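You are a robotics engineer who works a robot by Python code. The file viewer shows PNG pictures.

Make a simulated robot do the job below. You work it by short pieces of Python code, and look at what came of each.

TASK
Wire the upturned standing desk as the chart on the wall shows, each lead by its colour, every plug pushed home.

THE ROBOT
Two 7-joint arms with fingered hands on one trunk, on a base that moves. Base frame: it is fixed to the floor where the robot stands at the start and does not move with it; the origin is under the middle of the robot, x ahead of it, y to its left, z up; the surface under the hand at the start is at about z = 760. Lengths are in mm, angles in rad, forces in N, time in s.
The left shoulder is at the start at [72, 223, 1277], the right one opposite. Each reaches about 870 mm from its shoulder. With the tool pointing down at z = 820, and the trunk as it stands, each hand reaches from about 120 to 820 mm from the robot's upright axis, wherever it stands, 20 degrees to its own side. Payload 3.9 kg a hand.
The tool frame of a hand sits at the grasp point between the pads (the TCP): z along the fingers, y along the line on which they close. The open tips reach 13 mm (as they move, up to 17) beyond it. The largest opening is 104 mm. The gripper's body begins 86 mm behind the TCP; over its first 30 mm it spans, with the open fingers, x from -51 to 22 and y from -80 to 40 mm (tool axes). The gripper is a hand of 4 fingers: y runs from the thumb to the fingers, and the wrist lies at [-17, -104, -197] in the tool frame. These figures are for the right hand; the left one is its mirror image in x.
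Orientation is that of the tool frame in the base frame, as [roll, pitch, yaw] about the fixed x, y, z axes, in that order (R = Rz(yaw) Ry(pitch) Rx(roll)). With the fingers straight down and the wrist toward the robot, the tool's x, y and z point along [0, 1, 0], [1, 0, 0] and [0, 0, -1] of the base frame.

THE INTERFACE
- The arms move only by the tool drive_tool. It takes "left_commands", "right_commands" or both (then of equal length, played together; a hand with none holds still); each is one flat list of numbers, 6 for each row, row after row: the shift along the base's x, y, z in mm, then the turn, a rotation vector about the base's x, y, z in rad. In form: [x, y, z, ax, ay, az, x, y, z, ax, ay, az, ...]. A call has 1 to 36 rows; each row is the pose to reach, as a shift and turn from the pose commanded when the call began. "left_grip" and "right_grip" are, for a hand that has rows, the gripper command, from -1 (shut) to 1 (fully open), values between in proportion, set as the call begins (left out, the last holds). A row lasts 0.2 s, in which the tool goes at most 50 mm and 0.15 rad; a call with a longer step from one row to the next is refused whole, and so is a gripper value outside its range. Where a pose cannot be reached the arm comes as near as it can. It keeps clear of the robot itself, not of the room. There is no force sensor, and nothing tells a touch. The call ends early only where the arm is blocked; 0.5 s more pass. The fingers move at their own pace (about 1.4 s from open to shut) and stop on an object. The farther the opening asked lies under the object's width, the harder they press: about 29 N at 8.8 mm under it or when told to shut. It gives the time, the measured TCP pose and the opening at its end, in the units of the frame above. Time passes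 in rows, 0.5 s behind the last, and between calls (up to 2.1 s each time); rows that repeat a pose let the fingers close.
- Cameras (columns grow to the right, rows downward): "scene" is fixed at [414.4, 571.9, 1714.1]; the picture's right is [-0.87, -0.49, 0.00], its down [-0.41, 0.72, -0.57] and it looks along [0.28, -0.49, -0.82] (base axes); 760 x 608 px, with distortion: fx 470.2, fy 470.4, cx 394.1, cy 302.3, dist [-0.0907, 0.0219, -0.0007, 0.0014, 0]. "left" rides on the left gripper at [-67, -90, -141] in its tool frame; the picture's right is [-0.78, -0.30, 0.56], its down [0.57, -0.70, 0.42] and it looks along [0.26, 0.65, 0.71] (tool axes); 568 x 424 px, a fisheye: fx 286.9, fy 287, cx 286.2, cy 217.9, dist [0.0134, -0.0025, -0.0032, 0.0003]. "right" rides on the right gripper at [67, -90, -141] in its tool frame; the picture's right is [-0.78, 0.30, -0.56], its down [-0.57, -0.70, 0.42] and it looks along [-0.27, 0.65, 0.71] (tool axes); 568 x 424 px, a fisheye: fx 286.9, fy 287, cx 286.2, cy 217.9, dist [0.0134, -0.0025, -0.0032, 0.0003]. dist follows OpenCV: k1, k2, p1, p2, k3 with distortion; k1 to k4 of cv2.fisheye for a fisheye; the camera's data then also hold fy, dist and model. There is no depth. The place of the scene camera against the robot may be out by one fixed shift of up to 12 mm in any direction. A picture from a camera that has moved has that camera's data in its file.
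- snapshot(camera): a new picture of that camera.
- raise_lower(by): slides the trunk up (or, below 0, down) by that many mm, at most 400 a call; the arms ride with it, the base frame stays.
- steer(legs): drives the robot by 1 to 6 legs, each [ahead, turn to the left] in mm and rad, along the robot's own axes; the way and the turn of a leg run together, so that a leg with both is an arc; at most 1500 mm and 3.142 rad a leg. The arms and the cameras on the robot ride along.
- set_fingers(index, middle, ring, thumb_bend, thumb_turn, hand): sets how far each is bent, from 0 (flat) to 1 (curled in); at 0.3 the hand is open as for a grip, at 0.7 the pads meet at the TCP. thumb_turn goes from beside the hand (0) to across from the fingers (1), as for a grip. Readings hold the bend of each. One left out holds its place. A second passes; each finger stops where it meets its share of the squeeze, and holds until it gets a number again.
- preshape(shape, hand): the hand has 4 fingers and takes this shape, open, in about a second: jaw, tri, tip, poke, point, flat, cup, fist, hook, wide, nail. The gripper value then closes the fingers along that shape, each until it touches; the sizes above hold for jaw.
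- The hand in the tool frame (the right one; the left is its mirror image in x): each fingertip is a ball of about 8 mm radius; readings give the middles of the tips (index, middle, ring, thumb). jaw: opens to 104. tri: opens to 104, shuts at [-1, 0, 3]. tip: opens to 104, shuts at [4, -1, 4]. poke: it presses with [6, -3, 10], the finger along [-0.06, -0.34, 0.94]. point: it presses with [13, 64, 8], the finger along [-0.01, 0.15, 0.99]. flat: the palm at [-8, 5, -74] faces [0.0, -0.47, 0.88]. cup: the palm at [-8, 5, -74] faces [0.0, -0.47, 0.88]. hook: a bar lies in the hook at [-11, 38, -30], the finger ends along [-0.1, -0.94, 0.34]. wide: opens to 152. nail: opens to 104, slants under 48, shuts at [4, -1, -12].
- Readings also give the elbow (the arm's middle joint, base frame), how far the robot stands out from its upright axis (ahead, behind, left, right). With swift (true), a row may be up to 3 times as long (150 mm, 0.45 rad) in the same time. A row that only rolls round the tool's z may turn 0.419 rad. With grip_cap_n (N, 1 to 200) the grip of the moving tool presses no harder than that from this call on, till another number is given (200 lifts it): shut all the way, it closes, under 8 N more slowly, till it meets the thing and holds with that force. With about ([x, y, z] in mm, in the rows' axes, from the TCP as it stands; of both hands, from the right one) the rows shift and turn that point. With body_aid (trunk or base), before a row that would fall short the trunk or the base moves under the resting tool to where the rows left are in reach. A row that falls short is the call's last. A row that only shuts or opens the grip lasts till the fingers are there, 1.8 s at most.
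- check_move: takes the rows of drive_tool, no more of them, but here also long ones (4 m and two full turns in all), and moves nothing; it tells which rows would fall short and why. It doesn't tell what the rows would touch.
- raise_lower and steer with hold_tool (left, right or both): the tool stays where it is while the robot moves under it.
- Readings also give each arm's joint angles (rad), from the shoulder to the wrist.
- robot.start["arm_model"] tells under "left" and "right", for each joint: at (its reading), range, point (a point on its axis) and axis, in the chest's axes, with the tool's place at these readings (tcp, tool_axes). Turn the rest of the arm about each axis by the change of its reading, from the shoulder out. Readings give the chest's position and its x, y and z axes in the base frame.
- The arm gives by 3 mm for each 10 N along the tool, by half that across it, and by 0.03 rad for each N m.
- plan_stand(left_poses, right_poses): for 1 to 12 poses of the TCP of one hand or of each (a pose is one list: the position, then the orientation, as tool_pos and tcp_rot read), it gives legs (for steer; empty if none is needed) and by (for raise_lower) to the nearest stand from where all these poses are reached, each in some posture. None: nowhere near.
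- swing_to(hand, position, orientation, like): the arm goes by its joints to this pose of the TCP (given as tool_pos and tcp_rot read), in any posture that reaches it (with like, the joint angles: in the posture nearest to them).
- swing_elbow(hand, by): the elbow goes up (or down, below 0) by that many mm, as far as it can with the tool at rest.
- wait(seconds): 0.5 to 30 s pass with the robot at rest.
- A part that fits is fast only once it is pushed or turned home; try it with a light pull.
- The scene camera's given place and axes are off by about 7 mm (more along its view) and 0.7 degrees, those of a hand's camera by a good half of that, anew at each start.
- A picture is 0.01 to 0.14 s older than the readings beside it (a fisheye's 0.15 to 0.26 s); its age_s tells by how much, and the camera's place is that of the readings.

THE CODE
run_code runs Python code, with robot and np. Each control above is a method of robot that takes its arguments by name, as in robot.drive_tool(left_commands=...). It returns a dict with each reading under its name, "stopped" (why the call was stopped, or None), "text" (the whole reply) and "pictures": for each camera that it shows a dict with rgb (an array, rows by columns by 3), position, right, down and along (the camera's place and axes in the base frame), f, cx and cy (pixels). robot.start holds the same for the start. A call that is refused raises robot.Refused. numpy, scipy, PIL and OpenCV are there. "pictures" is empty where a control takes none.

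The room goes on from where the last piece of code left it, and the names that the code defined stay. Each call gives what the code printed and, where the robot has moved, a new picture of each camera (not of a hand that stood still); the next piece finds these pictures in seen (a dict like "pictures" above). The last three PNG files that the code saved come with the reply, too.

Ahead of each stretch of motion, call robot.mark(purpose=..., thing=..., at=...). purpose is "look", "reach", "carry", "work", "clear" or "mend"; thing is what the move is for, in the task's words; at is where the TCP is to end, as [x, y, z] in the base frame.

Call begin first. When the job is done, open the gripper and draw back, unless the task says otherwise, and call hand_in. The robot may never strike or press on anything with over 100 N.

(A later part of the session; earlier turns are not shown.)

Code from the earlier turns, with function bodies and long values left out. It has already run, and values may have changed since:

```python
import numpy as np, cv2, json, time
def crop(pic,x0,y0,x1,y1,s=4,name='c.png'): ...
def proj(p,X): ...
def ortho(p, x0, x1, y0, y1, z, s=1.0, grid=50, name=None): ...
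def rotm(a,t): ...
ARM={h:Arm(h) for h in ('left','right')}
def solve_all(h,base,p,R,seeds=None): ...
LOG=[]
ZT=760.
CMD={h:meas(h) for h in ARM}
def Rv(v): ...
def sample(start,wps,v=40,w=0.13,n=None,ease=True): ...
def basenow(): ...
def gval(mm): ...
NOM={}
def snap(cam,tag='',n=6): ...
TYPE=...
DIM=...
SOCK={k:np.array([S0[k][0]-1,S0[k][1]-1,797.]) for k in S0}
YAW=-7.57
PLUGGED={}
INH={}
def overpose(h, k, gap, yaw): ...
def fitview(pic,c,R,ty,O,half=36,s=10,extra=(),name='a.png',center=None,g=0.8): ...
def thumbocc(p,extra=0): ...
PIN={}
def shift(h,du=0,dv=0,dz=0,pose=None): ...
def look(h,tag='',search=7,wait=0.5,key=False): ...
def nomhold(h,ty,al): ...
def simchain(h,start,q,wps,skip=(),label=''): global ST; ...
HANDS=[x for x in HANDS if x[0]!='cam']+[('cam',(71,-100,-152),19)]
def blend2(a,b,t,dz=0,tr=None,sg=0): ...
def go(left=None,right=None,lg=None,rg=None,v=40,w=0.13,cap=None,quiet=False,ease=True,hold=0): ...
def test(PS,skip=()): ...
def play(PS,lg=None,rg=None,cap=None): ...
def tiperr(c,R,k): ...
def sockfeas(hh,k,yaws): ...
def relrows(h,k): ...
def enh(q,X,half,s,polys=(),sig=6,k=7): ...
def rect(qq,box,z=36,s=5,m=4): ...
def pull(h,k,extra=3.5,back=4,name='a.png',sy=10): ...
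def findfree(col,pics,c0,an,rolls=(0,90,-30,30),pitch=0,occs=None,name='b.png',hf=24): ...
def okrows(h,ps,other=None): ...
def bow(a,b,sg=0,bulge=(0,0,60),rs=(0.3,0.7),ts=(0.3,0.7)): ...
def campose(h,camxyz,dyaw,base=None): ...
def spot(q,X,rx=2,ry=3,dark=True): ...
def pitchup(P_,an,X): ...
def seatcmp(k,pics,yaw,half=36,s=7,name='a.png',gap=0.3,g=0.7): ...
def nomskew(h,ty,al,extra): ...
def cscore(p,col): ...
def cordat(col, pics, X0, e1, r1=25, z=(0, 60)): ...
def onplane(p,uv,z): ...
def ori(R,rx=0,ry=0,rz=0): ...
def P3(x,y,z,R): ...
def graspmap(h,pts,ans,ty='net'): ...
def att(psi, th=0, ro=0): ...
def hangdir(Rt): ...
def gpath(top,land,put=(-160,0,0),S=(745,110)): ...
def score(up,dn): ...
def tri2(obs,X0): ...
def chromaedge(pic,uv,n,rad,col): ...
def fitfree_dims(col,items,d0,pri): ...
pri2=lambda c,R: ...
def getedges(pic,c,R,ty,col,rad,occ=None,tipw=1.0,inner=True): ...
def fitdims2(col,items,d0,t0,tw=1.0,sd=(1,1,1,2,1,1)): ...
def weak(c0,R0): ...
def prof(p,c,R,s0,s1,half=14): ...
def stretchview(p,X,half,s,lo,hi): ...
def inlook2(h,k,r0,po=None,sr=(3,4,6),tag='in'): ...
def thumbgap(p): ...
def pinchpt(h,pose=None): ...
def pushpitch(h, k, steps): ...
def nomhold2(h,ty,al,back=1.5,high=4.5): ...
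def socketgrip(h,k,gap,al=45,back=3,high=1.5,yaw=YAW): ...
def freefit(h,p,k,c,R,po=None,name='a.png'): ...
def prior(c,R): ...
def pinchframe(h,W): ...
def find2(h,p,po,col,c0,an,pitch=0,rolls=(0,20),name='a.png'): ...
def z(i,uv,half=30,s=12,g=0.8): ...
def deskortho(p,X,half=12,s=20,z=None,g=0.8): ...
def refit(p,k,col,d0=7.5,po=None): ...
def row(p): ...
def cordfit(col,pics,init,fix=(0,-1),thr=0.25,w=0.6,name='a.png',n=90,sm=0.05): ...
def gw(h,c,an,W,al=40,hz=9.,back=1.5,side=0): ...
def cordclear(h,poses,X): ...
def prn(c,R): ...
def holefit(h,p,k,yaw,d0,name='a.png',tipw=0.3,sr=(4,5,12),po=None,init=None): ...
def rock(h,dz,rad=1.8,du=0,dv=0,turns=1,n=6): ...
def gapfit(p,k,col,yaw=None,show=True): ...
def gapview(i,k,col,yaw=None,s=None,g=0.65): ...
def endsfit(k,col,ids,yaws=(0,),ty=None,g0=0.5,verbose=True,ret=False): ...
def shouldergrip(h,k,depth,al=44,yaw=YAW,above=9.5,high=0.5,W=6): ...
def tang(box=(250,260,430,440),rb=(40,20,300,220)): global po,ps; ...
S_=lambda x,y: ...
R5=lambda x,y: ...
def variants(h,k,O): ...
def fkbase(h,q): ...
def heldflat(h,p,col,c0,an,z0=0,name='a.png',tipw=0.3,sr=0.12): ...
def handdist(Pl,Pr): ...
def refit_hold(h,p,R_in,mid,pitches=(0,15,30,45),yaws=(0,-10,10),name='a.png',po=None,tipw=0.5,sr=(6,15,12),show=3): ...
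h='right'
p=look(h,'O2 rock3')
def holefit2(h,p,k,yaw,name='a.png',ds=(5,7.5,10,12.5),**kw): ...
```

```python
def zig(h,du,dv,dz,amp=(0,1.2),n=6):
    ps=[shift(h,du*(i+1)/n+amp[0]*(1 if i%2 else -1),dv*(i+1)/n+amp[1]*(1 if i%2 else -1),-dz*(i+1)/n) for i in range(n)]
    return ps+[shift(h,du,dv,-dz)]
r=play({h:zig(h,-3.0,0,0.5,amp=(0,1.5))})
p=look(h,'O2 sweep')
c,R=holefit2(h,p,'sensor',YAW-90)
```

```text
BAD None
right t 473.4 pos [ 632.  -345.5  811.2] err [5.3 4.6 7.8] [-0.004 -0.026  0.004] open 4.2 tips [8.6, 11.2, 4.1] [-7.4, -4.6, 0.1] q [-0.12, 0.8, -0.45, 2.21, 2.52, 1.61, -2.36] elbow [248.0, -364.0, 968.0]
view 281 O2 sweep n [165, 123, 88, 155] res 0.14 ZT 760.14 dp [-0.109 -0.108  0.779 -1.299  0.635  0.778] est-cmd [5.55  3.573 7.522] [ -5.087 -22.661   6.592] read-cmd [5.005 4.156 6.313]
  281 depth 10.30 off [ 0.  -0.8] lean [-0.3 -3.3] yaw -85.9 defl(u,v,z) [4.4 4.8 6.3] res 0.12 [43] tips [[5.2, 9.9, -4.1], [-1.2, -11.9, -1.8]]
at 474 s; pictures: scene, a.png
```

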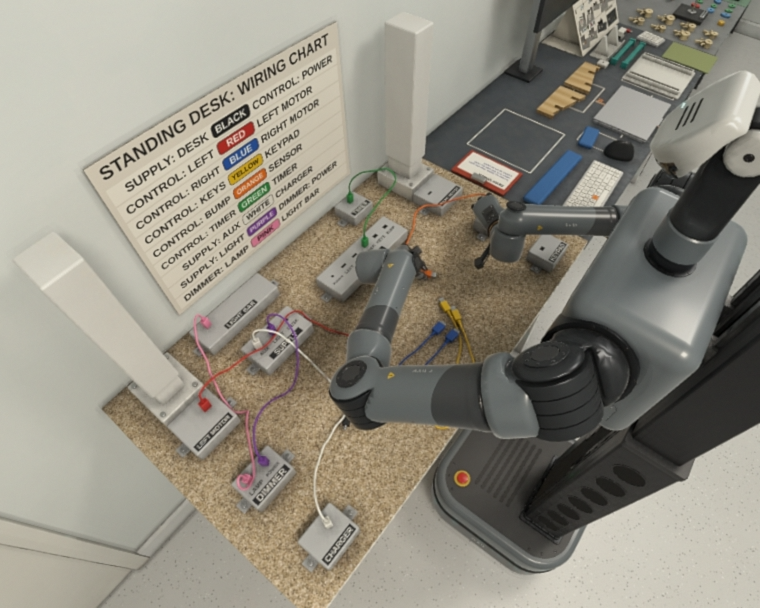

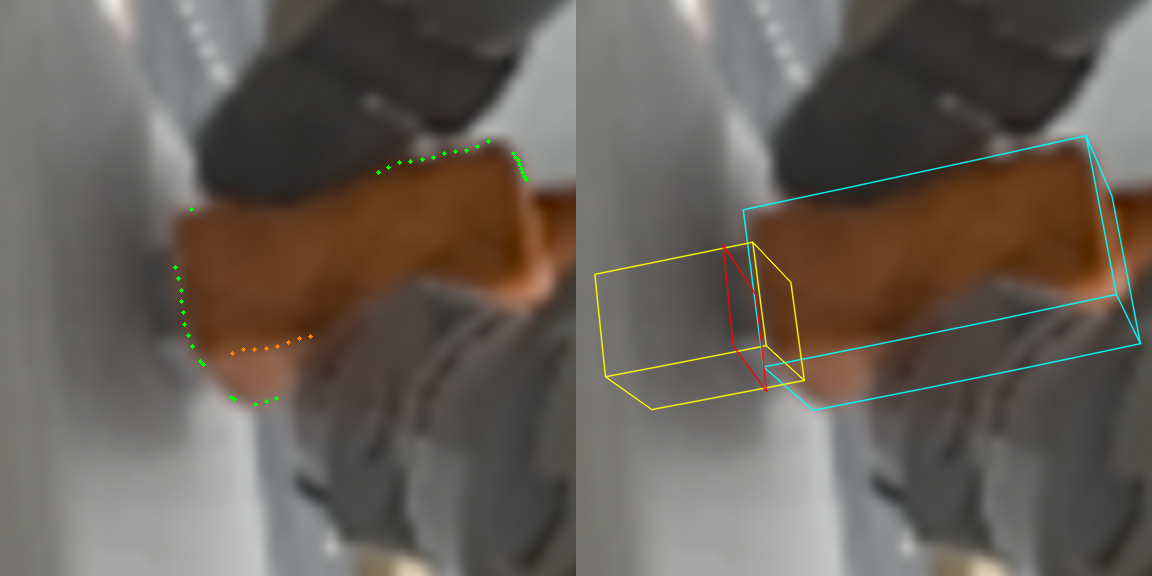

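```python
r=play({h:zig(h,-0.4,0,3.5,amp=(0,1.5))})
p=look(h,'O2 press')
c,R=holefit2(h,p,'sensor',YAW-90)
```

```text
BAD None
right t 475.4 pos [ 632.5 -346.9  807.6] err [6.2 3.1 7.7] [-0.004 -0.026  0.007] open 4.1 tips [8.1, 12.8, 4.8] [-7.4, -4.6, 0.1] q [-0.13, 0.8, -0.46, 2.21, 2.51, 1.61, -2.35] elbow [249.0, -364.0, 969.0]
view 282 O2 press n [162, 119, 86, 152] res 0.15 ZT 760.14 dp [-0.274  0.573  0.54  -0.952  0.533 -0.806] est-cmd [5.613 3.236 8.621] [ -6.491 -25.059   7.505] read-cmd [6.002 3.203 7.713]
  282 depth 12.22 off [ 0.1 -1. ] lean [ 0.1 -3.5] yaw -84.8 defl(u,v,z) [5.5 4.  7.7] res 0.14 [42] tips [[5.3, 10.9, -2.3], [-0.8, -12.1, -1.8]]
at 476 s; pictures: scene, a.png
```

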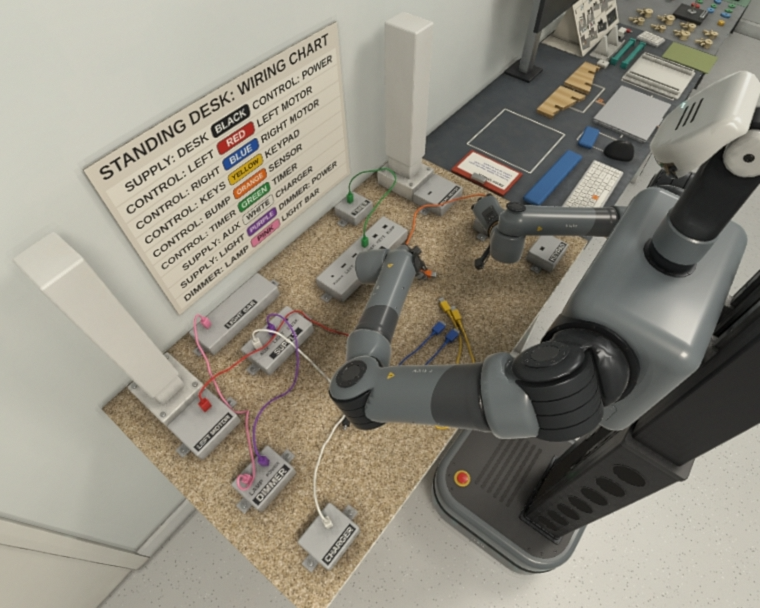

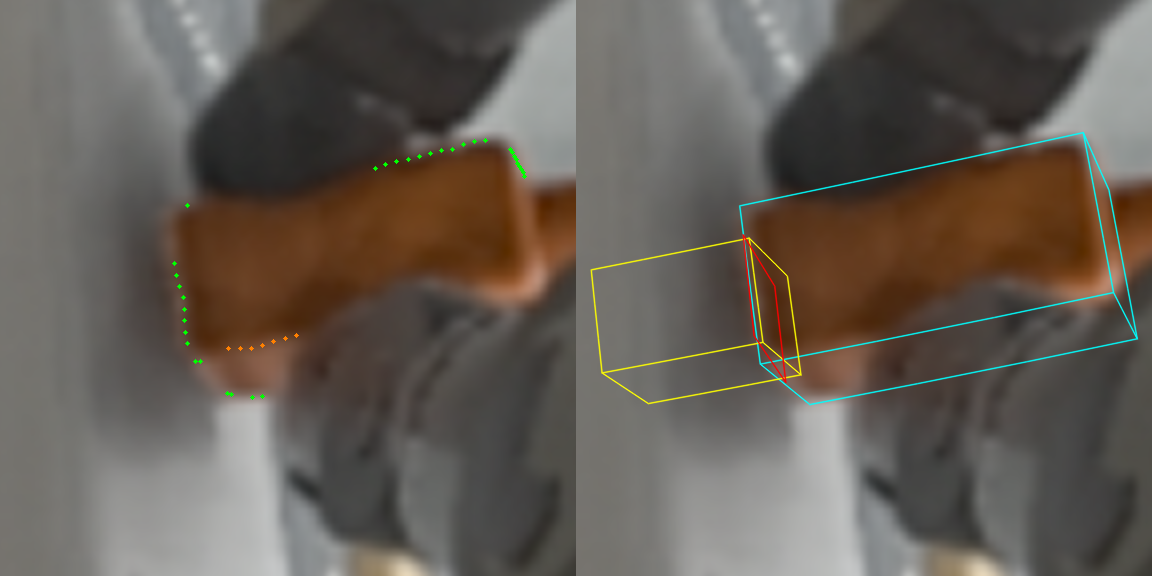

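```python
r=play({h:zig(h,0,0,2.2,amp=(0,1.2),n=4)})
p=look(h,'O2 home')
c,R=holefit2(h,p,'sensor',YAW-90,ds=(11,12.5,13))
```

```text
BAD None
right t 477.1 pos [ 631.5 -347.5  807.9] err [ 5.2  2.5 10.2] [-0.005 -0.027  0.006] open 4.2 tips [8.1, 12.8, 4.8] [-7.2, -2.6, 0.2] q [-0.13, 0.8, -0.46, 2.2, 2.51, 1.61, -2.35] elbow [249.0, -364.0, 969.0]
view 283 O2 home n [161, 119, 85, 151] res 0.14 ZT 760.14 dp [-0.444  0.917 -0.099  0.005  0.969  0.211] est-cmd [5.703 3.358 9.984] [ -7.677 -27.045   7.182] read-cmd [ 5.202  2.503 10.213]
  283 depth 12.28 off [ 0.1 -0.8] lean [-0.1 -3.2] yaw -85.1 defl(u,v,z) [ 4.8  3.2 10.2] res 0.09 [40] tips [[6.0, 10.9, -2.5], [-0.5, -10.2, -1.3]]
at 478 s; pictures: scene, a.png
```

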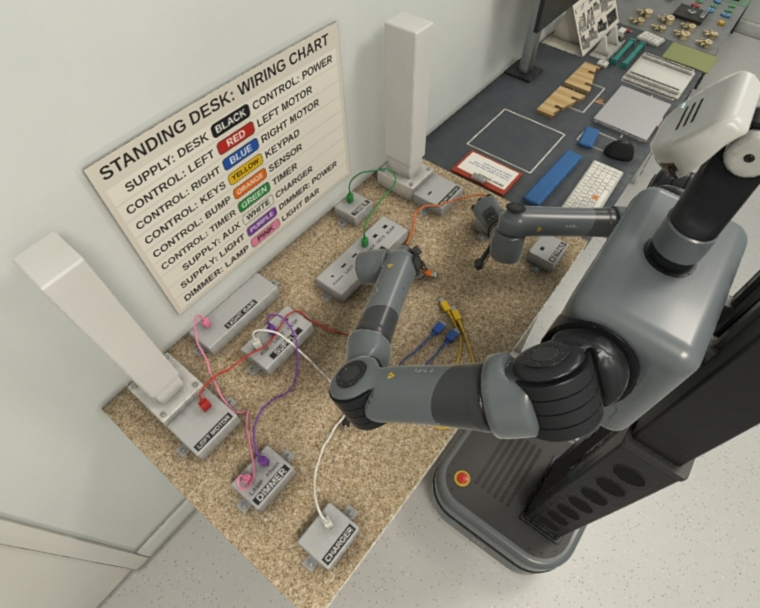

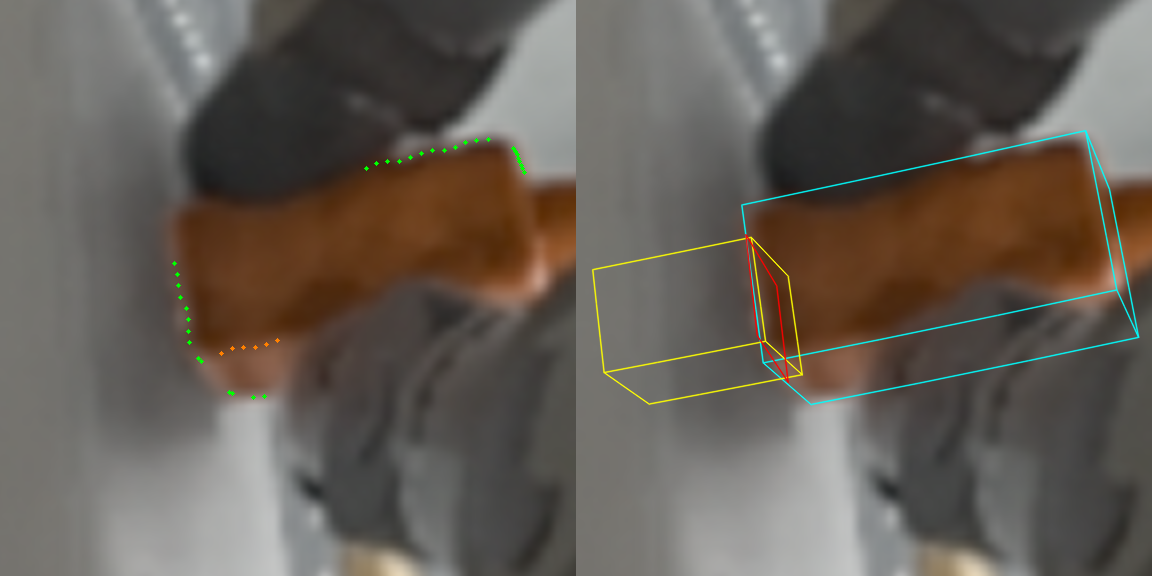

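```python
PLUGGED['sensor']='orange'
b=basenow(); print(b)
for hh in ('right','left'):
    graspmap(hh,[(600,18),(565,21),(616,-48),(580,-38)],[-140,-120,-100,-80,-60,-40,-20,0,30])
for k in ('rmotor','keypad','c_keys','c_right'):
    sockfeas('right',k,[YAW-180,YAW-90,YAW,YAW+90])
for k in ('c_keys','c_right','c_left','c_power','s_desk','rmotor','keypad'):
    sockfeas('left',k,[YAW-180,YAW-90,YAW,YAW+90])
ps=snap('scene','s')
ortho(ps,400,1050,-450,450,ZT+5,s=1.3,name='a.png');
```

```text
(237.7, 63.3, np.float64(-0.12543414420413304), 1181.4)
right (600, 18) -140:0.50 -120:0.40 -100:0.34 -80:0.32 -60:0.33 -40:0.37 -20:0.36 0:0.36 30:0.50
right (565, 21) -140:0.56 -120:0.46 -100:0.39 -80:0.34 -60:0.36 -40:0.35 -20:0.36 0:0.36 30:0.52
right (616, -48) -140:0.45 -120:0.37 -100:0.34 -80:0.36 -60:0.39 -40:0.43 -20:0.39 0:0.31 30:0.51
right (580, -38) -140:0.50 -120:0.43 -100:0.38 -80:0.37 -60:0.40 -40:0.43 -20:0.39 0:0.35 30:0.47
left (600, 18) -140:0.48 -120:0.50 -100:0.31 -80:0.39 -60:0.50 -40:0.42 -20:0.33 0:0.08 30:0.28
left (565, 21) -140:0.55 -120:0.40 -100:0.25 -80:0.36 -60:0.47 -40:0.47 -20:0.33 0:0.11 30:0.30
left (616, -48) -140:0.56 -120:0.46 -100:0.47 -80:0.47 -60:0.44 -40:0.41 -20:0.32 0:0.24 30:0.14
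left (580, -38) -140:0.66 -120:0.37 -100:0.40 -80:0.50 -60:0.43 -40:0.41 -20:0.30 0:0.03 30:0.17
rmotor right [(-187.57, None), (-97.57, 0.63), (-7.57, 1.14), (82.43, None)]
keypad right [(-187.57, None), (-97.57, 0.25), (-7.57, 0.38), (82.43, 0.22)]
c_keys right [(-187.57, None), (-97.57, 0.39), (-7.57, 1.05), (82.43, None)]
c_right right [(-187.57, None), (-97.57, 0.24), (-7.57, 1.05), (82.43, None)]
c_keys left [(-187.57, None), (-97.57, None), (-7.57, 0.67), (82.43, None)]
c_right left [(-187.57, None), (-97.57, None), (-7.57, 0.91), (82.43, None)]
c_left left [(-187.57, None), (-97.57, None), (-7.57, 0.94), (82.43, 0.12)]
c_power left [(-187.57, None), (-97.57, None), (-7.57, 0.92), (82.43, 0.3)]
s_desk left [(-187.57, None), (-97.57, None), (-7.57, 0.86), (82.43, 0.51)]
rmotor left [(-187.57, None), (-97.57, None), (-7.57, None), (82.43, None)]
keypad left [(-187.57, None), (-97.57, 0.35), (-7.57, 0.13), (82.43, None)]
at 478 s; pictures: a.png
```

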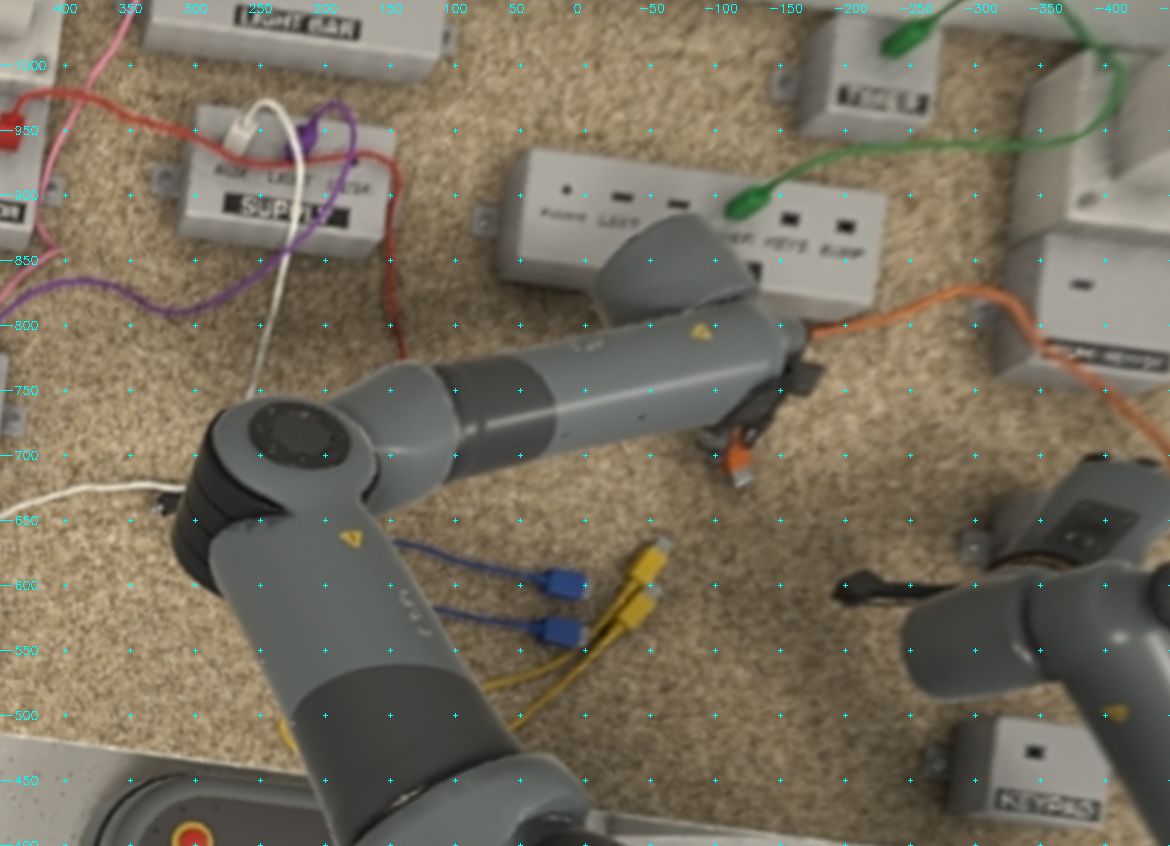

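```python
b=basenow(); h='right'
print(ARM['right'].rng.round(2).T)
def show(h,P_,n=6):
    S=solve_all(h,b,*P_); seen_=[]
    for m,q in S:
        if any(np.abs(q-s).max()<0.5 for s in seen_): continue
        seen_.append(q); J=ARM[h].fk(q,True)[2]@rotm([0,0,1],b[2]).T+[b[0],b[1],b[3]]
        print('  m %.2f'%m,q.round(2),'elbow',J[3].round(),'wrist',J[5].round())
for c_,an in (((580,-38),-40),((565,21),-98)):
    G=gw('right',np.array([*c_,0.]),an,15,39,9,3); print(c_,an,G[0].round(),G[1].round(2).tolist()); show('right',G)
sv=INH['right']; INH['right']=nomhold('right','usb',40)
for k in ('keypad','rmotor'):
    O=overpose('right',k,8,YAW); print(k,O[0].round()); show('right',O)
INH['right']=sv
crop(ps,415,280,485,350,s=12,name='b.png')
for i in range(len(LOG)-1,240,-1):
    q=LOG[i]; uv=proj(q,np.array([575,-15,ZT+4.])); d=np.linalg.norm(q['position']-[575,-15,ZT])
    if q['cam']!='scene' and 0<uv[0]<568 and 0<uv[1]<424: print(i,q['cam'],q['tag'],uv.round(),round(d))
```

```text
[[-1.15 -0.4  -2.57  0.03 -2.86 -2.01 -3.  ]
 [ 2.97  2.57  2.57  2.51  2.86  2.01  3.  ]]
(580, -38) -40 [573. -33. 769.] [[0.37, -0.81, 0.45], [-0.7, -0.57, -0.44], [0.61, -0.15, -0.78]]
  m 0.44 [ 1.57  0.14 -2.01  1.85  1.69 -1.57 -1.62] elbow [ 587. -133. 1168.] wrist [562. 124. 928.]
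(565, 21) -98 [566.  29. 769.] [[-0.39, -0.91, -0.13], [-0.69, 0.39, -0.62], [0.61, -0.15, -0.78]]
  m 0.40 [ 1.31  0.18 -1.68  1.41  1.99 -1.6  -1.16] elbow [ 575. -159. 1105.] wrist [693. 122. 928.]
  m 0.33 [ 1.24  0.15 -1.73  1.02 -1.22  1.67  1.63] elbow [ 567. -157. 1082.] wrist [693. 122. 928.]
keypad [ 465. -315.  838.]
  m 0.37 [-0.78 -0.02  0.66  2.03 -1.45  1.48  0.59] elbow [  88. -134.  959.] wrist [ 295. -406.  950.]
  m 0.12 [-0.88  0.04  0.64  2.4   1.74 -1.38 -2.22] elbow [  61. -143.  981.] wrist [ 295. -406.  950.]
rmotor [ 813. -350.  834.]
  m 1.17 [ 0.09  0.77 -0.12  1.29 -1.11  0.77  0.78] elbow [ 309. -370.  975.] wrist [ 643. -441.  946.]
  m 1.08 [ 0.22  1.17 -0.7   1.44 -0.22  0.47  0.33] elbow [ 316. -430. 1061.] wrist [ 643. -441.  946.]
  m 0.91 [ 0.53  1.39 -1.2   1.61  0.57  0.41 -0.24] elbow [ 345. -447. 1130.] wrist [ 643. -441.  946.]
  m 0.84 [ 0.05  0.79 -0.03  1.67  1.67 -0.75 -1.85] elbow [ 298. -374.  978.] wrist [ 643. -441.  946.]
  m 0.20 [ 0.62 -0.2   1.06  1.62  0.63 -1.67 -2.27] elbow [ 464. -140.  953.] wrist [ 643. -441.  946.]
269 right closed orange2 [244. 114.] 305
268 right at orange2 [250. 130.] 319
265 right orange laid [231. 134.] 496
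264 right observe [130. 278.] 380
262 right observe [130. 278.] 380
260 right observe [130. 278.] 380
257 right observe [130. 279.] 380
255 right observe [130. 279.] 380
252 left lift orange1 [248. 118.] 377
251 right wait orange [130. 278.] 381
at 478 s; pictures: b.png
```

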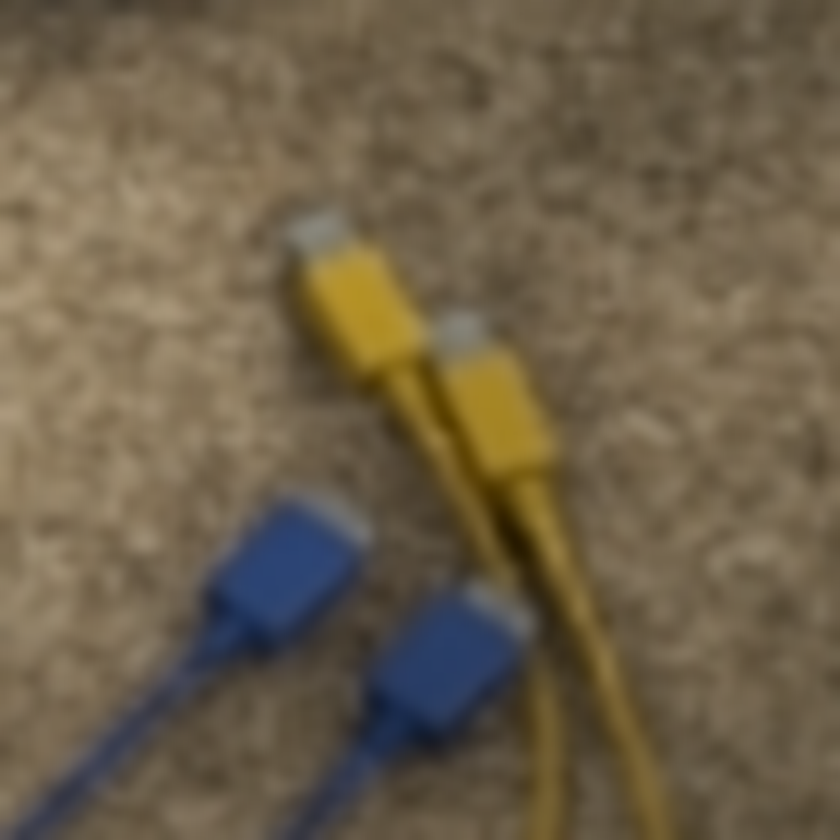

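```python
h='right'
A=shift(h,4.0,2.2,8.7)
B=shift(h,-3,35,12,A); C=shift(h,-12,70,45,A)
robot.mark(purpose='clear',thing='orange plug in SENSOR socket',at=C[0].tolist())
r=play({h:[blend2(CMD[h],A,0.6),A]})
r=go(right=[A],rg=gval(26),hold=1,cap=16)
print(okrows(h,sample(CMD[h],[B,C],v=25)))
r=go(right=[B,C],v=25)
p=look(h,'after sensor')
TYPE['orange']='usb'
c,R,inf=endsfit('sensor','orange',[p['id']],ret=True)
fitview(p,c,R,'usb',inf['O'][0][1],30,9,name='a.png',g=0.7);
```

```text
right t 478.2 pos [ 631.9 -346.9  809.1] err [1.3 1.4 2.7] [-0.    -0.014  0.002] open 4.0 tips [8.2, 11.5, 5.7] [-7.8, -4.1, 0.5] q [-0.12, 0.8, -0.45, 2.21, 2.52, 1.61, -2.37] elbow [249.0, -366.0, 969.0]
right t 479.9 pos [ 631.3 -349.   813.5] err [ 0.7 -0.7  7.1] [-0.008 -0.007  0.002] open 27.2 tips [8.5, 21.1, 4.4] [-2.6, -17.3, 1.7] q [-0.12, 0.8, -0.45, 2.21, 2.53, 1.62, -2.38] elbow [249.0, -367.0, 969.0]
(True, 'every row is in reach\nright')
right t 481.3 pos [ 627.8 -276.8  852. ] err [-0.1  0.6  0.6] [ 0.001 -0.003  0.003] open 28.6 tips [8.8, 20.3, 4.2] [0.1, -21.7, 2.7] q [-0.08, 0.63, -0.53, 2.34, 2.37, 1.78, -2.56] elbow [262.0, -323.0, 938.0]
view 285 after sensor n [251, 207, 138, 241] res 0.13 ZT 760.14 dp [-0.266  0.527  0.227 -0.506  2.344 -0.164] est-cmd [-0.139  0.657  0.568] [-1.333 -2.786  3.047] read-cmd [-0.079  0.178  0.313]
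sensor centre h 14.40 gap 0.80 yaw 5 lean [-0.9 -1.4] res 0.06
    view 285  bottom - top 27.97 (4)
at 482 s; pictures: scene, right, a.png
```

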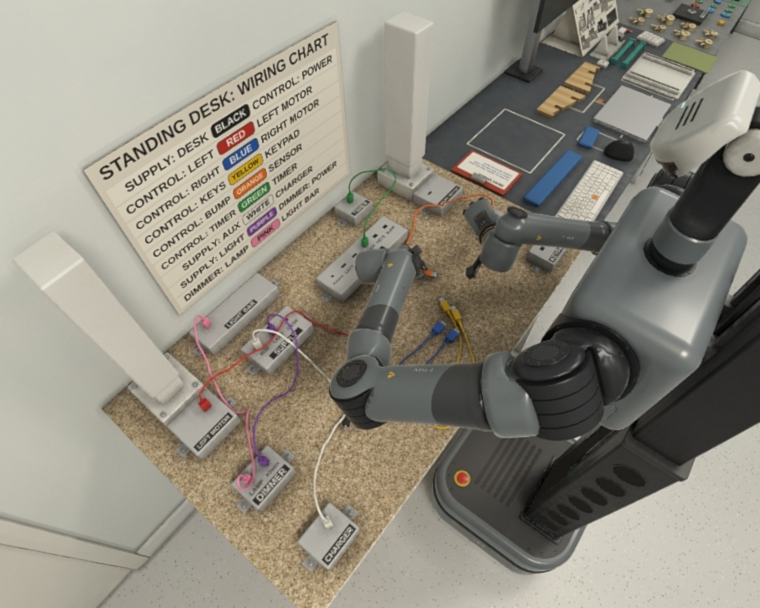

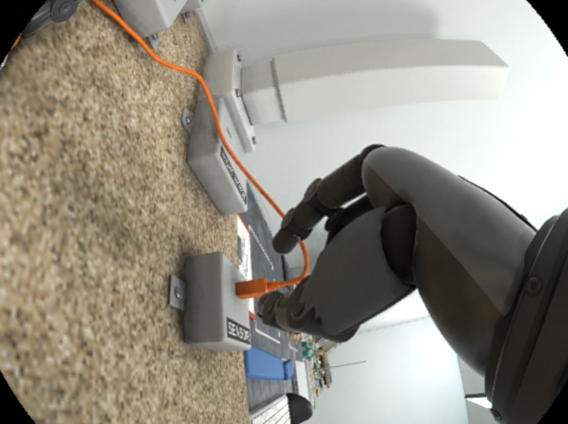

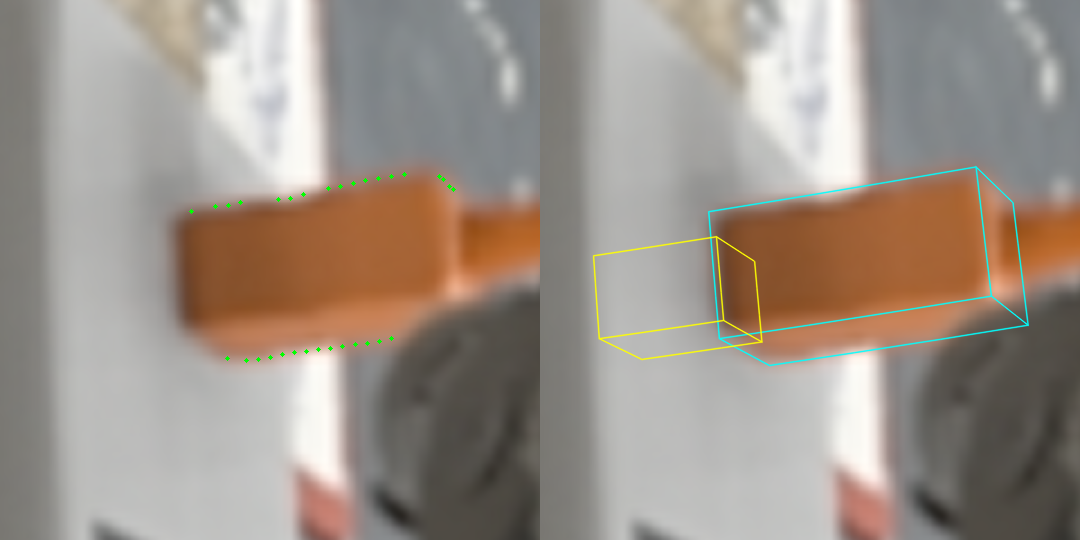

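```python
b=basenow(); q0=np.array(ST['right_joint angles']); qG=np.array([1.57,0.14,-2.01,1.85,1.69,-1.57,-1.62])
def camof(h,P_):
    return P_[0]+P_[1]@NOM[h][0], P_[1]@NOM[h][1] if np.ndim(NOM[h][1])==2 else None
print(NOM['right'])
def sees(h,P_,X):
    c,Rc=camof(h,P_); v=(X-c)@Rc; return np.degrees([np.arctan2(v[0],v[2]),np.arctan2(v[1],v[2])]).round(),round(float(np.linalg.norm(v)))
for t in np.linspace(0,1,9):
    P_=fkbase('right',q0*(1-t)+qG*t); print(round(t,2),P_[0].round(),P_[1][:,2].round(2),'cam',camof('right',P_)[0].round(),sees('right',P_,SOCK['c_bump']+[0,0,20]))
print(np.round(ST['left_joint angles'],2)); O=overpose('left','c_bump',8,YAW); print(O[0].round()); show('left',O)
```

```text
(array([  67.,  -90., -141.]), array([[-0.777, -0.571, -0.266],
       [ 0.296, -0.703,  0.646],
       [-0.556,  0.424,  0.715]]))
0.0 [ 628. -277.  851.] [-0.02 -0.73 -0.68] cam [ 588. -103.  872.] (array([-24., -49.]), 287)
0.12 [ 746. -142.  911.] [ 0.56 -0.58 -0.6 ] cam [622. -12. 905.] (array([-22.,   9.]), 302)
0.25 [778.  34. 984.] [ 0.92 -0.15 -0.37] cam [611.  80. 934.] (array([-15.,  56.]), 375)
0.38 [ 713.  205. 1027.] [ 0.9   0.39 -0.18] cam [566. 147. 941.] (array([102.,  91.]), 454)
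0.5 [ 583.  314. 1003.] [ 0.56  0.81 -0.18] cam [512. 170. 920.] (array([163., 123.]), 501)
0.62 [458. 325. 913.] [ 0.14  0.89 -0.44] cam [484. 149. 886.] (array([-179.,  151.]), 501)
0.75 [404. 239. 800.] [-0.08  0.59 -0.8 ] cam [500. 100. 864.] (array([-154.,  170.]), 456)
0.88 [453.  96. 733.] [ 0.06  0.05 -1.  ] cam [550.  51. 878.] (array([-117.,  176.]), 389)
1.0 [572. -39. 768.] [ 0.45 -0.44 -0.78] cam [607.  28. 932.] (array([-69.,  35.]), 345)
[ 0.9   0.56 -1.29  1.57  1.41 -0.64  0.53]
[ 858. -173.  839.]
  m 0.58 [ 0.64  0.18 -1.04  1.26 -0.41 -0.37  0.35] elbow [530. 254. 959.] wrist [712. -38. 942.]
  m 0.29 [ 0.4  -0.11 -0.68  1.3  -0.11 -0.41 -0.48] elbow [457. 197. 926.] wrist [712. -38. 942.]
  m 0.27 [ 0.4  -0.12 -0.35  1.21 -2.59  0.4   1.82] elbow [463. 200. 928.] wrist [712. -38. 942.]
at 482 s; pictures: none, as the robot has not moved
```

```python
RW=(np.array([615,-305,940.]),Rv([0,0,np.radians(70)])@CMD['right'][1])
print(sees('right',RW,SOCK['c_bump']+[0,0,20]),sees('right',RW,SOCK['c_keys']+[0,0,20]),camof('right',RW)[0].round())
mid=blend2(CMD['right'],RW,0.45,25,0.25)
pr=sample(CMD['right'],[mid,RW])
LL=(CMD['left'][0]+[8,0,45],CMD['left'][1]); pl_=sample(CMD['left'],[LL],v=12)
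print(len(pr),len(pl_))
if test({'right':pr,'left':pl_}):
    robot.mark(purpose='carry',thing='orange plug to CONTROL: BUMP',at=LL[0].tolist())
    r=play({'right':pr,'left':pl_})
    pw=look('right','wait bump'); p=look('left','lift O1',wait=0)
    TYPE['orange']='usb'; print(PIN['left'])
    c,R=refit_hold('left',p,PIN['left']['R'],PIN['left']['mid'],pitches=(-10,0,10,20),po=pw)
```

```text
(array([-15.,  -8.]), 460) (array([-16., -13.]), 476) [ 437. -282.  961.]
11 6
right
 clear: [('idxDIP', (80.0, 'plug sensor', 0)), ('thumbIP', (82.6, 'sensor', 0)), ('midPIP', (98.2, 'plug sensor', 0)), ('idxPIP', (101.7, 'plug sensor', 0)), ('ringPIP', (104.0, 'plug sensor', 0))]
 ik: maxerr 49.1 0.086 minmargin 0.03 qend [-1.122  1.401  0.626  2.483  2.832  0.178 -2.232] elbow [ 134. -426. 1202.]
left
 clear: [('ringPIP', (6.7, 'desk', 0)), ('idxDIP', (13.0, 'desk', 0)), ('midPIP', (16.2, 'desk', 0)), ('ringK', (17.7, 'control', 0)), ('thumbIP', (25.2, 'desk', 0))]
 ik: maxerr 0.0 0.000 minmargin 0.88 qend [ 0.883  0.581 -1.172  1.635  1.376 -0.758  0.563] elbow [ 590.  341. 1040.]
  11 rows; right hand would fall short: row 3, 4, 5, 6, 7, 8, 9, 10, 11 (row 3: joint 4, 5 at its end (1 is at the shoulder); short by 18.0 mm and 0.105 rad; another posture of the arm reaches the last pose; with body_aid the robot looks for a place from which the rows are in reach)
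left fingertips at the last pose, as now bent (base frame): [[717.0, -118.0, 813.0], [753.0, -80.0, 851.0], [764.0, -66.0, 844.0], [707.0, -97.0, 812.0]]
right fingertips at the last pose, as now bent (base frame): [[628.0, -286.0, 939.0], [586.0, -301.0, 978.0], [585.0, -315.0, 994.0], [604.0, -320.0, 931.0]]
at 482 s; pictures: scene
```

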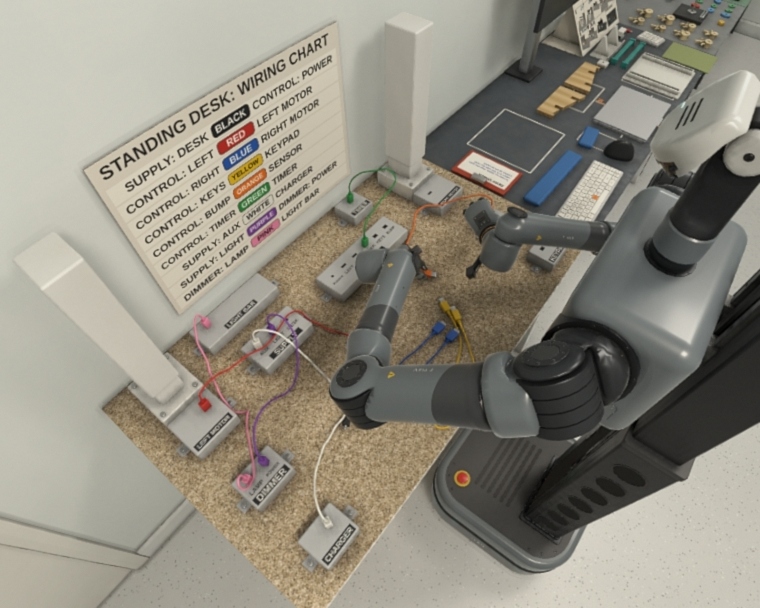

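```python
from scipy.optimize import minimize
def spheres(h,P_): s=np.array([1 if h=='right' else -1,1,1]); return [(nm,P_[0]+P_[1]@(np.array(c_)*s),r_) for nm,c_,r_ in HANDS]
def joints(h,q): b=basenow(); return ARM[h].fk(q,True)[2]@rotm([0,0,1],b[2]).T+[b[0],b[1],b[3]]
a_=ARM['right']
def costw(q):
    P_=fkbase('right',q); c_,Rc=camof('right',P_); v=(SOCK['c_bump']+[0,20,20]-c_)@Rc; ax,ay=np.degrees([np.arctan2(v[0],v[2]),np.arctan2(v[1],v[2])])
    pen=max(0,ax+8)**2/25+max(0,-35-ax)**2/25+max(0,abs(ay)-28)**2/25
    pen+=max(0,925-P_[0][2])**2/100+max(0,P_[0][0]-680)**2/100+max(0,P_[0][1]+270)**2/100
    pen+=sum(max(0,X[1]+r_+200)**2/200 for _,X,r_ in spheres('right',P_))
    pen+=np.sum(np.maximum(0,0.3-np.minimum(q-a_.rng[:,0],a_.rng[:,1]-q))**2)*200
    return pen+np.sum((q-q0)**2)+0.1*np.sum((q-qG)**2)+np.linalg.norm(v)/150
s=minimize(costw,q0,method='L-BFGS-B'); qw=s.x; RW=fkbase('right',qw)
print(s.fun,qw.round(2),RW[0].round(),RW[1].round(2),sees('right',RW,SOCK['c_bump']+[0,0,20]),camof('right',RW)[0].round(),joints('right',qw)[[3,5]].round())
def qpath(h,q1,n=8,q0=None,end=None):
    q0=np.array(ST[h+'_joint angles']) if q0 is None else q0
    return [fkbase(h,q0*(1-t)+q1*t) for t in np.linspace(0,1,n+1)[1:]]
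for P_ in qpath('right',qw): print(P_[0].round())
pr=sample(CMD['right'],qpath('right',qw,4)); test({'right':pr,'left':pl_})
```

```text
5.512642574810005 [-0.04  1.26 -0.94  2.22  1.44  1.25 -2.01] [ 681. -278.  924.] [[ 0.39  0.39  0.83]
 [ 0.38  0.76 -0.54]
 [-0.84  0.53  0.15]] (array([-36., -25.]), 314) [ 555. -245.  800.] [[ 254. -437. 1068.]
 [ 470. -258.  854.]]
[ 641. -295.  864.]
[ 654. -306.  879.]
[ 665. -312.  894.]
[ 674. -313.  908.]
[ 681. -309.  919.]
[ 684. -301.  926.]
[ 684. -290.  928.]
[ 681. -278.  924.]
right
 clear: [('wrist', (2.2, 'keypad', 11)), ('cam', (10.6, 'desk', 11)), ('flange', (37.8, 'keypad', 11)), ('wrist5', (61.1, 'keypad', 11)), ('thumbIP', (65.0, 'plug sensor', 3))]
 ik: maxerr 0.0 0.000 minmargin 0.18 qend [-0.269  1.095 -0.69   2.203  1.303  1.055 -1.97 ] elbow [ 208. -411. 1034.]
left
 clear: [('ringPIP', (6.7, 'desk', 0)), ('idxDIP', (13.0, 'desk', 0)), ('midPIP', (16.2, 'desk', 0)), ('ringK', (17.7, 'control', 0)), ('thumbIP', (25.2, 'desk', 0))]
 ik: maxerr 0.0 0.000 minmargin 0.88 qend [ 0.878  0.579 -1.167  1.635  1.373 -0.762  0.562] elbow [ 589.  341. 1038.]
  12 rows; every row is in reach
at 482 s; pictures: scene
```

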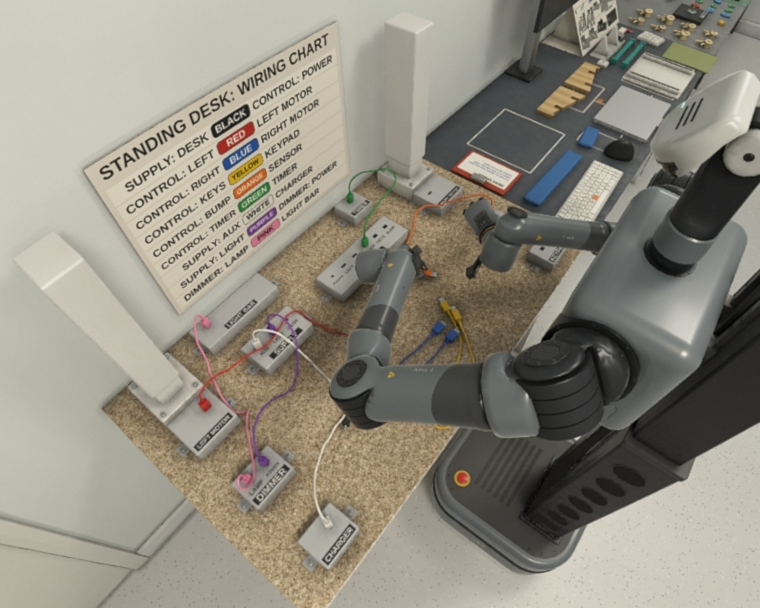

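```python
def costw2(q):
    P_=fkbase('right',q); return costw(q)+sum(max(0,ZT+105-X[2]+r_)**2/100 for _,X,r_ in spheres('right',P_))
res=[minimize(costw2,s0,method='L-BFGS-B') for s0 in (q0,qw,np.array([0,0.9,-0.3,2,2,0,-2.]),np.array([0,0.9,-0.3,2,1.7,-0.7,-1.9]))]
for s in res:
    RW=fkbase('right',s.x); print(round(s.fun,2),s.x.round(2),RW[0].round(),RW[1][:,2].round(2),sees('right',RW,SOCK['c_bump']+[0,0,20]),camof('right',RW)[0].round(),joints('right',s.x)[[3,5]].round().tolist())
qw=min(res,key=lambda s:s.fun).x; RW=fkbase('right',qw)
W=qpath('right',qw,4); W=[(CMD['right'][0]+(RW[0]-CMD['right'][0])*t+[0,0,dz],x[1]) for x,t,dz in zip(W,(0.2,0.45,0.73,1),(12,14,8,0))]
pr=sample(CMD['right'],W); test({'right':pr,'left':pl_})
```

```text
7.27 [-0.11  1.65 -0.83  2.22  1.19  0.97 -2.52] [ 681. -301.  977.] [ 0.83 -0.04  0.56] (array([-10., -29.]), 383) [ 566. -408.  888.] [[251.0, -459.0, 1180.0], [477.0, -374.0, 923.0]]
7.27 [-0.11  1.65 -0.83  2.22  1.19  0.97 -2.52] [ 681. -301.  977.] [ 0.83 -0.04  0.56] (array([-10., -29.]), 383) [ 566. -408.  888.] [[251.0, -459.0, 1180.0], [477.0, -374.0, 923.0]]
8.57 [-0.64  0.84  0.29  2.24  2.56 -0.01 -2.34] [ 682. -378.  924.] [ 0.82 -0.36 -0.45] (array([-34., -25.]), 382) [ 514. -321.  888.] [[118.0, -361.0, 1028.0], [461.0, -374.0, 956.0]]
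8.57 [-0.64  0.84  0.29  2.24  2.56 -0.01 -2.34] [ 682. -378.  924.] [ 0.82 -0.36 -0.45] (array([-34., -25.]), 382) [ 514. -321.  888.] [[118.0, -361.0, 1028.0], [461.0, -374.0, 956.0]]
right
 clear: [('wrist', (-0.4, 'keypad', 12)), ('cam', (5.4, 'desk', 9)), ('flange', (36.0, 'keypad', 12)), ('wrist5', (49.9, 'keypad', 13)), ('palm2', (66.6, 'keypad', 12))]
 ik: maxerr 0.0 0.000 minmargin 0.18 qend [-0.483  1.353 -0.374  2.173  0.879  0.734 -2.337] elbow [ 189. -439. 1115.]
left
 clear: [('ringPIP', (6.7, 'desk', 0)), ('idxDIP', (13.0, 'desk', 0)), ('midPIP', (16.2, 'desk', 0)), ('ringK', (17.7, 'control', 0)), ('thumbIP', (25.2, 'desk', 0))]
 ik: maxerr 0.0 0.000 minmargin 0.88 qend [ 0.851  0.565 -1.134  1.633  1.35  -0.789  0.554] elbow [ 585.  340. 1031.]
  19 rows; every row is in reach
at 482 s; pictures: scene
```

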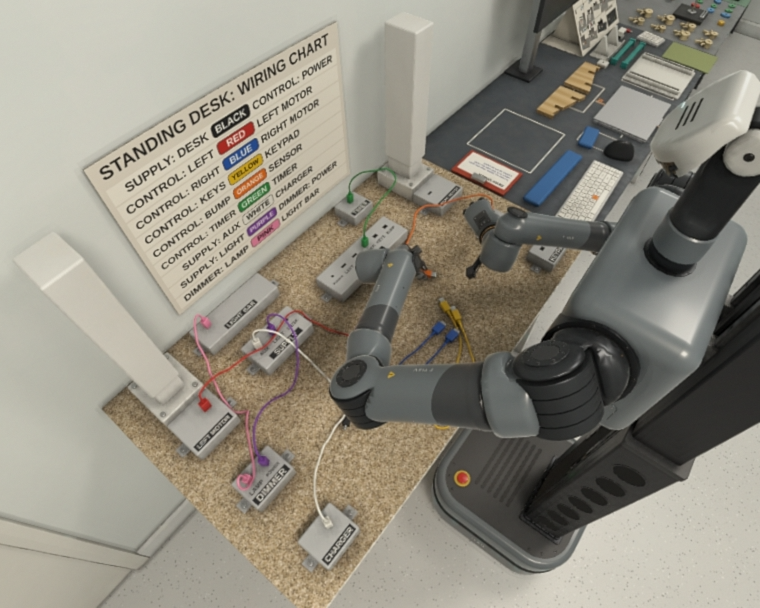

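```python
qw=res[2].x; RW=fkbase('right',qw)
for dp in ([-10,-5,35],[0,-10,30],[0,-20,45]):
    RW2=(RW[0]+dp,RW[1]); W=qpath('right',qw,4); W=[(x[0]+np.array(dp)*t+[0,0,dz],x[1]) for x,t,dz in zip(W,(0.25,0.5,0.75,1),(25,25,12,0))]
    print([x[0].round().tolist() for x in W])
    pr=sample(CMD['right'],W); ok=test({'right':pr})
    if ok: break
```

```text
[[670.0, -327.0, 893.0], [693.0, -363.0, 919.0], [694.0, -382.0, 937.0], [672.0, -383.0, 959.0]]
right
 clear: [('thumbIP', (65.1, 'plug sensor', 2)), ('idxDIP', (72.4, 'plug sensor', 0)), ('thumbbase', (88.3, 'plug sensor', 4)), ('midPIP', (89.5, 'plug sensor', 0)), ('idxPIP', (95.6, 'plug sensor', 0))]
 ik: maxerr 0.0 0.000 minmargin 0.12 qend [-0.839  1.263  0.267  2.38   1.944  0.423 -1.492] elbow [ 133. -421. 1137.]
  10 rows; every row is in reach
at 482 s; pictures: scene
```

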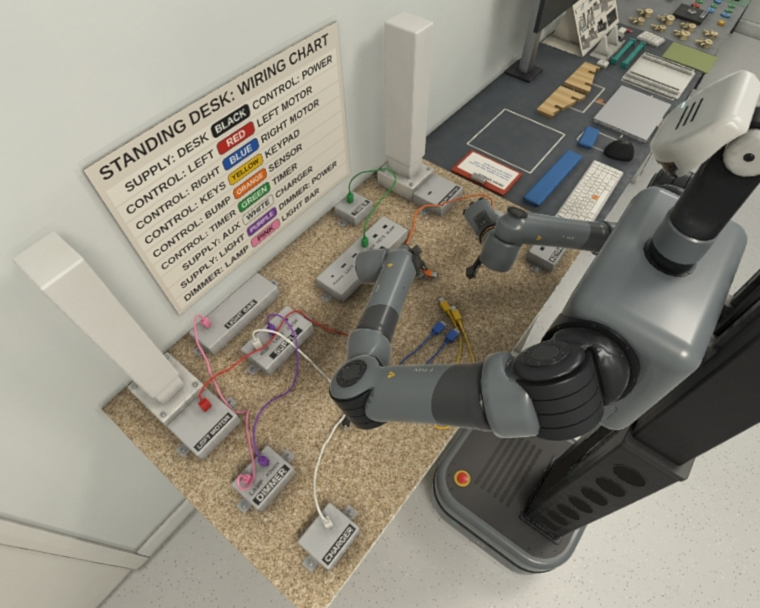

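```python
W=[(np.array(x),w_[1]) for x,w_ in zip(([652,-300,905.],[676,-345,935.],[682,-374,950.],[672,-383,959.]),W)]
pr=sample(CMD['right'],W)
if test({'right':pr,'left':pl_}):
    robot.mark(purpose='carry',thing='orange plug to CONTROL: BUMP',at=LL[0].tolist())
    r=play({'right':pr,'left':pl_})
    pw=look('right','wait bump'); p=look('left','lift O1',wait=0)
    TYPE['orange']='usb'; print(PIN['left'])
    c,R=refit_hold('left',p,PIN['left']['R'],PIN['left']['mid'],pitches=(-10,0,10,20))
```

```text
right
 clear: [('idxDIP', (79.1, 'plug sensor', 0)), ('thumbIP', (79.5, 'sensor', 0)), ('midPIP', (96.9, 'plug sensor', 0)), ('idxPIP', (101.8, 'plug sensor', 0)), ('ringPIP', (102.7, 'plug sensor', 0))]
 ik: maxerr 0.8 0.001 minmargin 0.03 qend [-0.925  1.494  0.269  2.373  1.938  0.633 -1.361] elbow [ 167. -440. 1190.]
left
 clear: [('ringPIP', (6.7, 'desk', 0)), ('idxDIP', (13.0, 'desk', 0)), ('midPIP', (16.2, 'desk', 0)), ('ringK', (17.7, 'control', 0)), ('thumbIP', (25.2, 'desk', 0))]
 ik: maxerr 0.0 0.000 minmargin 0.88 qend [ 0.887  0.583 -1.178  1.635  1.38  -0.753  0.564] elbow [ 590.  341. 1041.]
  10 rows; every row is in reach
right t 485.0 pos [ 672.3 -382.4  959. ] err [0.3 0.6 0. ] [0.001 0.002 0.001] open 28.5 tips [8.8, 20.3, 4.2] [0.1, -21.7, 2.7] q [-0.79, 1.11, 0.3, 2.38, 2.02, 0.28, -1.63] elbow [115.0, -401.0, 1103.0]
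left t 485.0 pos [ 716.5 -106.6  812.4] err [-0.4  0.9  0.7] [-0.     0.003  0.004] open 11.7 tips [-8.4, 9.9, 4.3] [0.8, -13.2, 2.1] q [0.94, 0.61, -1.24, 1.65, 1.42, -0.7, 0.59] elbow [598.0, 345.0, 1054.0]
view 286 wait bump n [59, 58, 56, 51, 38, 38, 52, 15] res 0.17 ZT 760.14 dp [ 0.178  0.157  0.62  -0.519  0.356  0.035] est-cmd [0.741 0.218 0.456] [-1.174  0.383 -0.317] read-cmd [ 0.2  0.6 -0.1]
view 287 lift O1 n [161, 127, 92, 14, 66, 15, 4] res 0.13 ZT 760.14 dp [ 0.326  0.177  0.272  0.881 -0.957  0.254] est-cmd [-0.783  0.99   1.239] [-0.234  2.938  4.435] read-cmd [-0.43   1.029  0.734]
{'col': 'orange', 'mid': array([-2.943,  2.642, -3.769]), 'R': array([[-0.672,  0.414,  0.614],
       [-0.354, -0.908,  0.225],
       [ 0.651, -0.066,  0.756]])}
10 10 turn [-0.1 13.2  6.5] pinch [-1.8  2.1 -5.1] res 0.23 [77]
20 10 turn [-0.3 13.6  6.6] pinch [-1.7  2.1 -5.2] res 0.23 [76]
20 0 turn [-0.8  3.8  3. ] pinch [-2.4  2.  -4.7] res 0.23 [73]
-10 10 turn [-2.3 -7.8  1.4] pinch [-3.2  2.7 -4.6] res 0.34 [85]
20 -10 turn [-0.  11.5  3.3] pinch [-2.3  1.8 -5.1] res 0.34 [76]
at 486 s; pictures: scene, right, left, a.png
```

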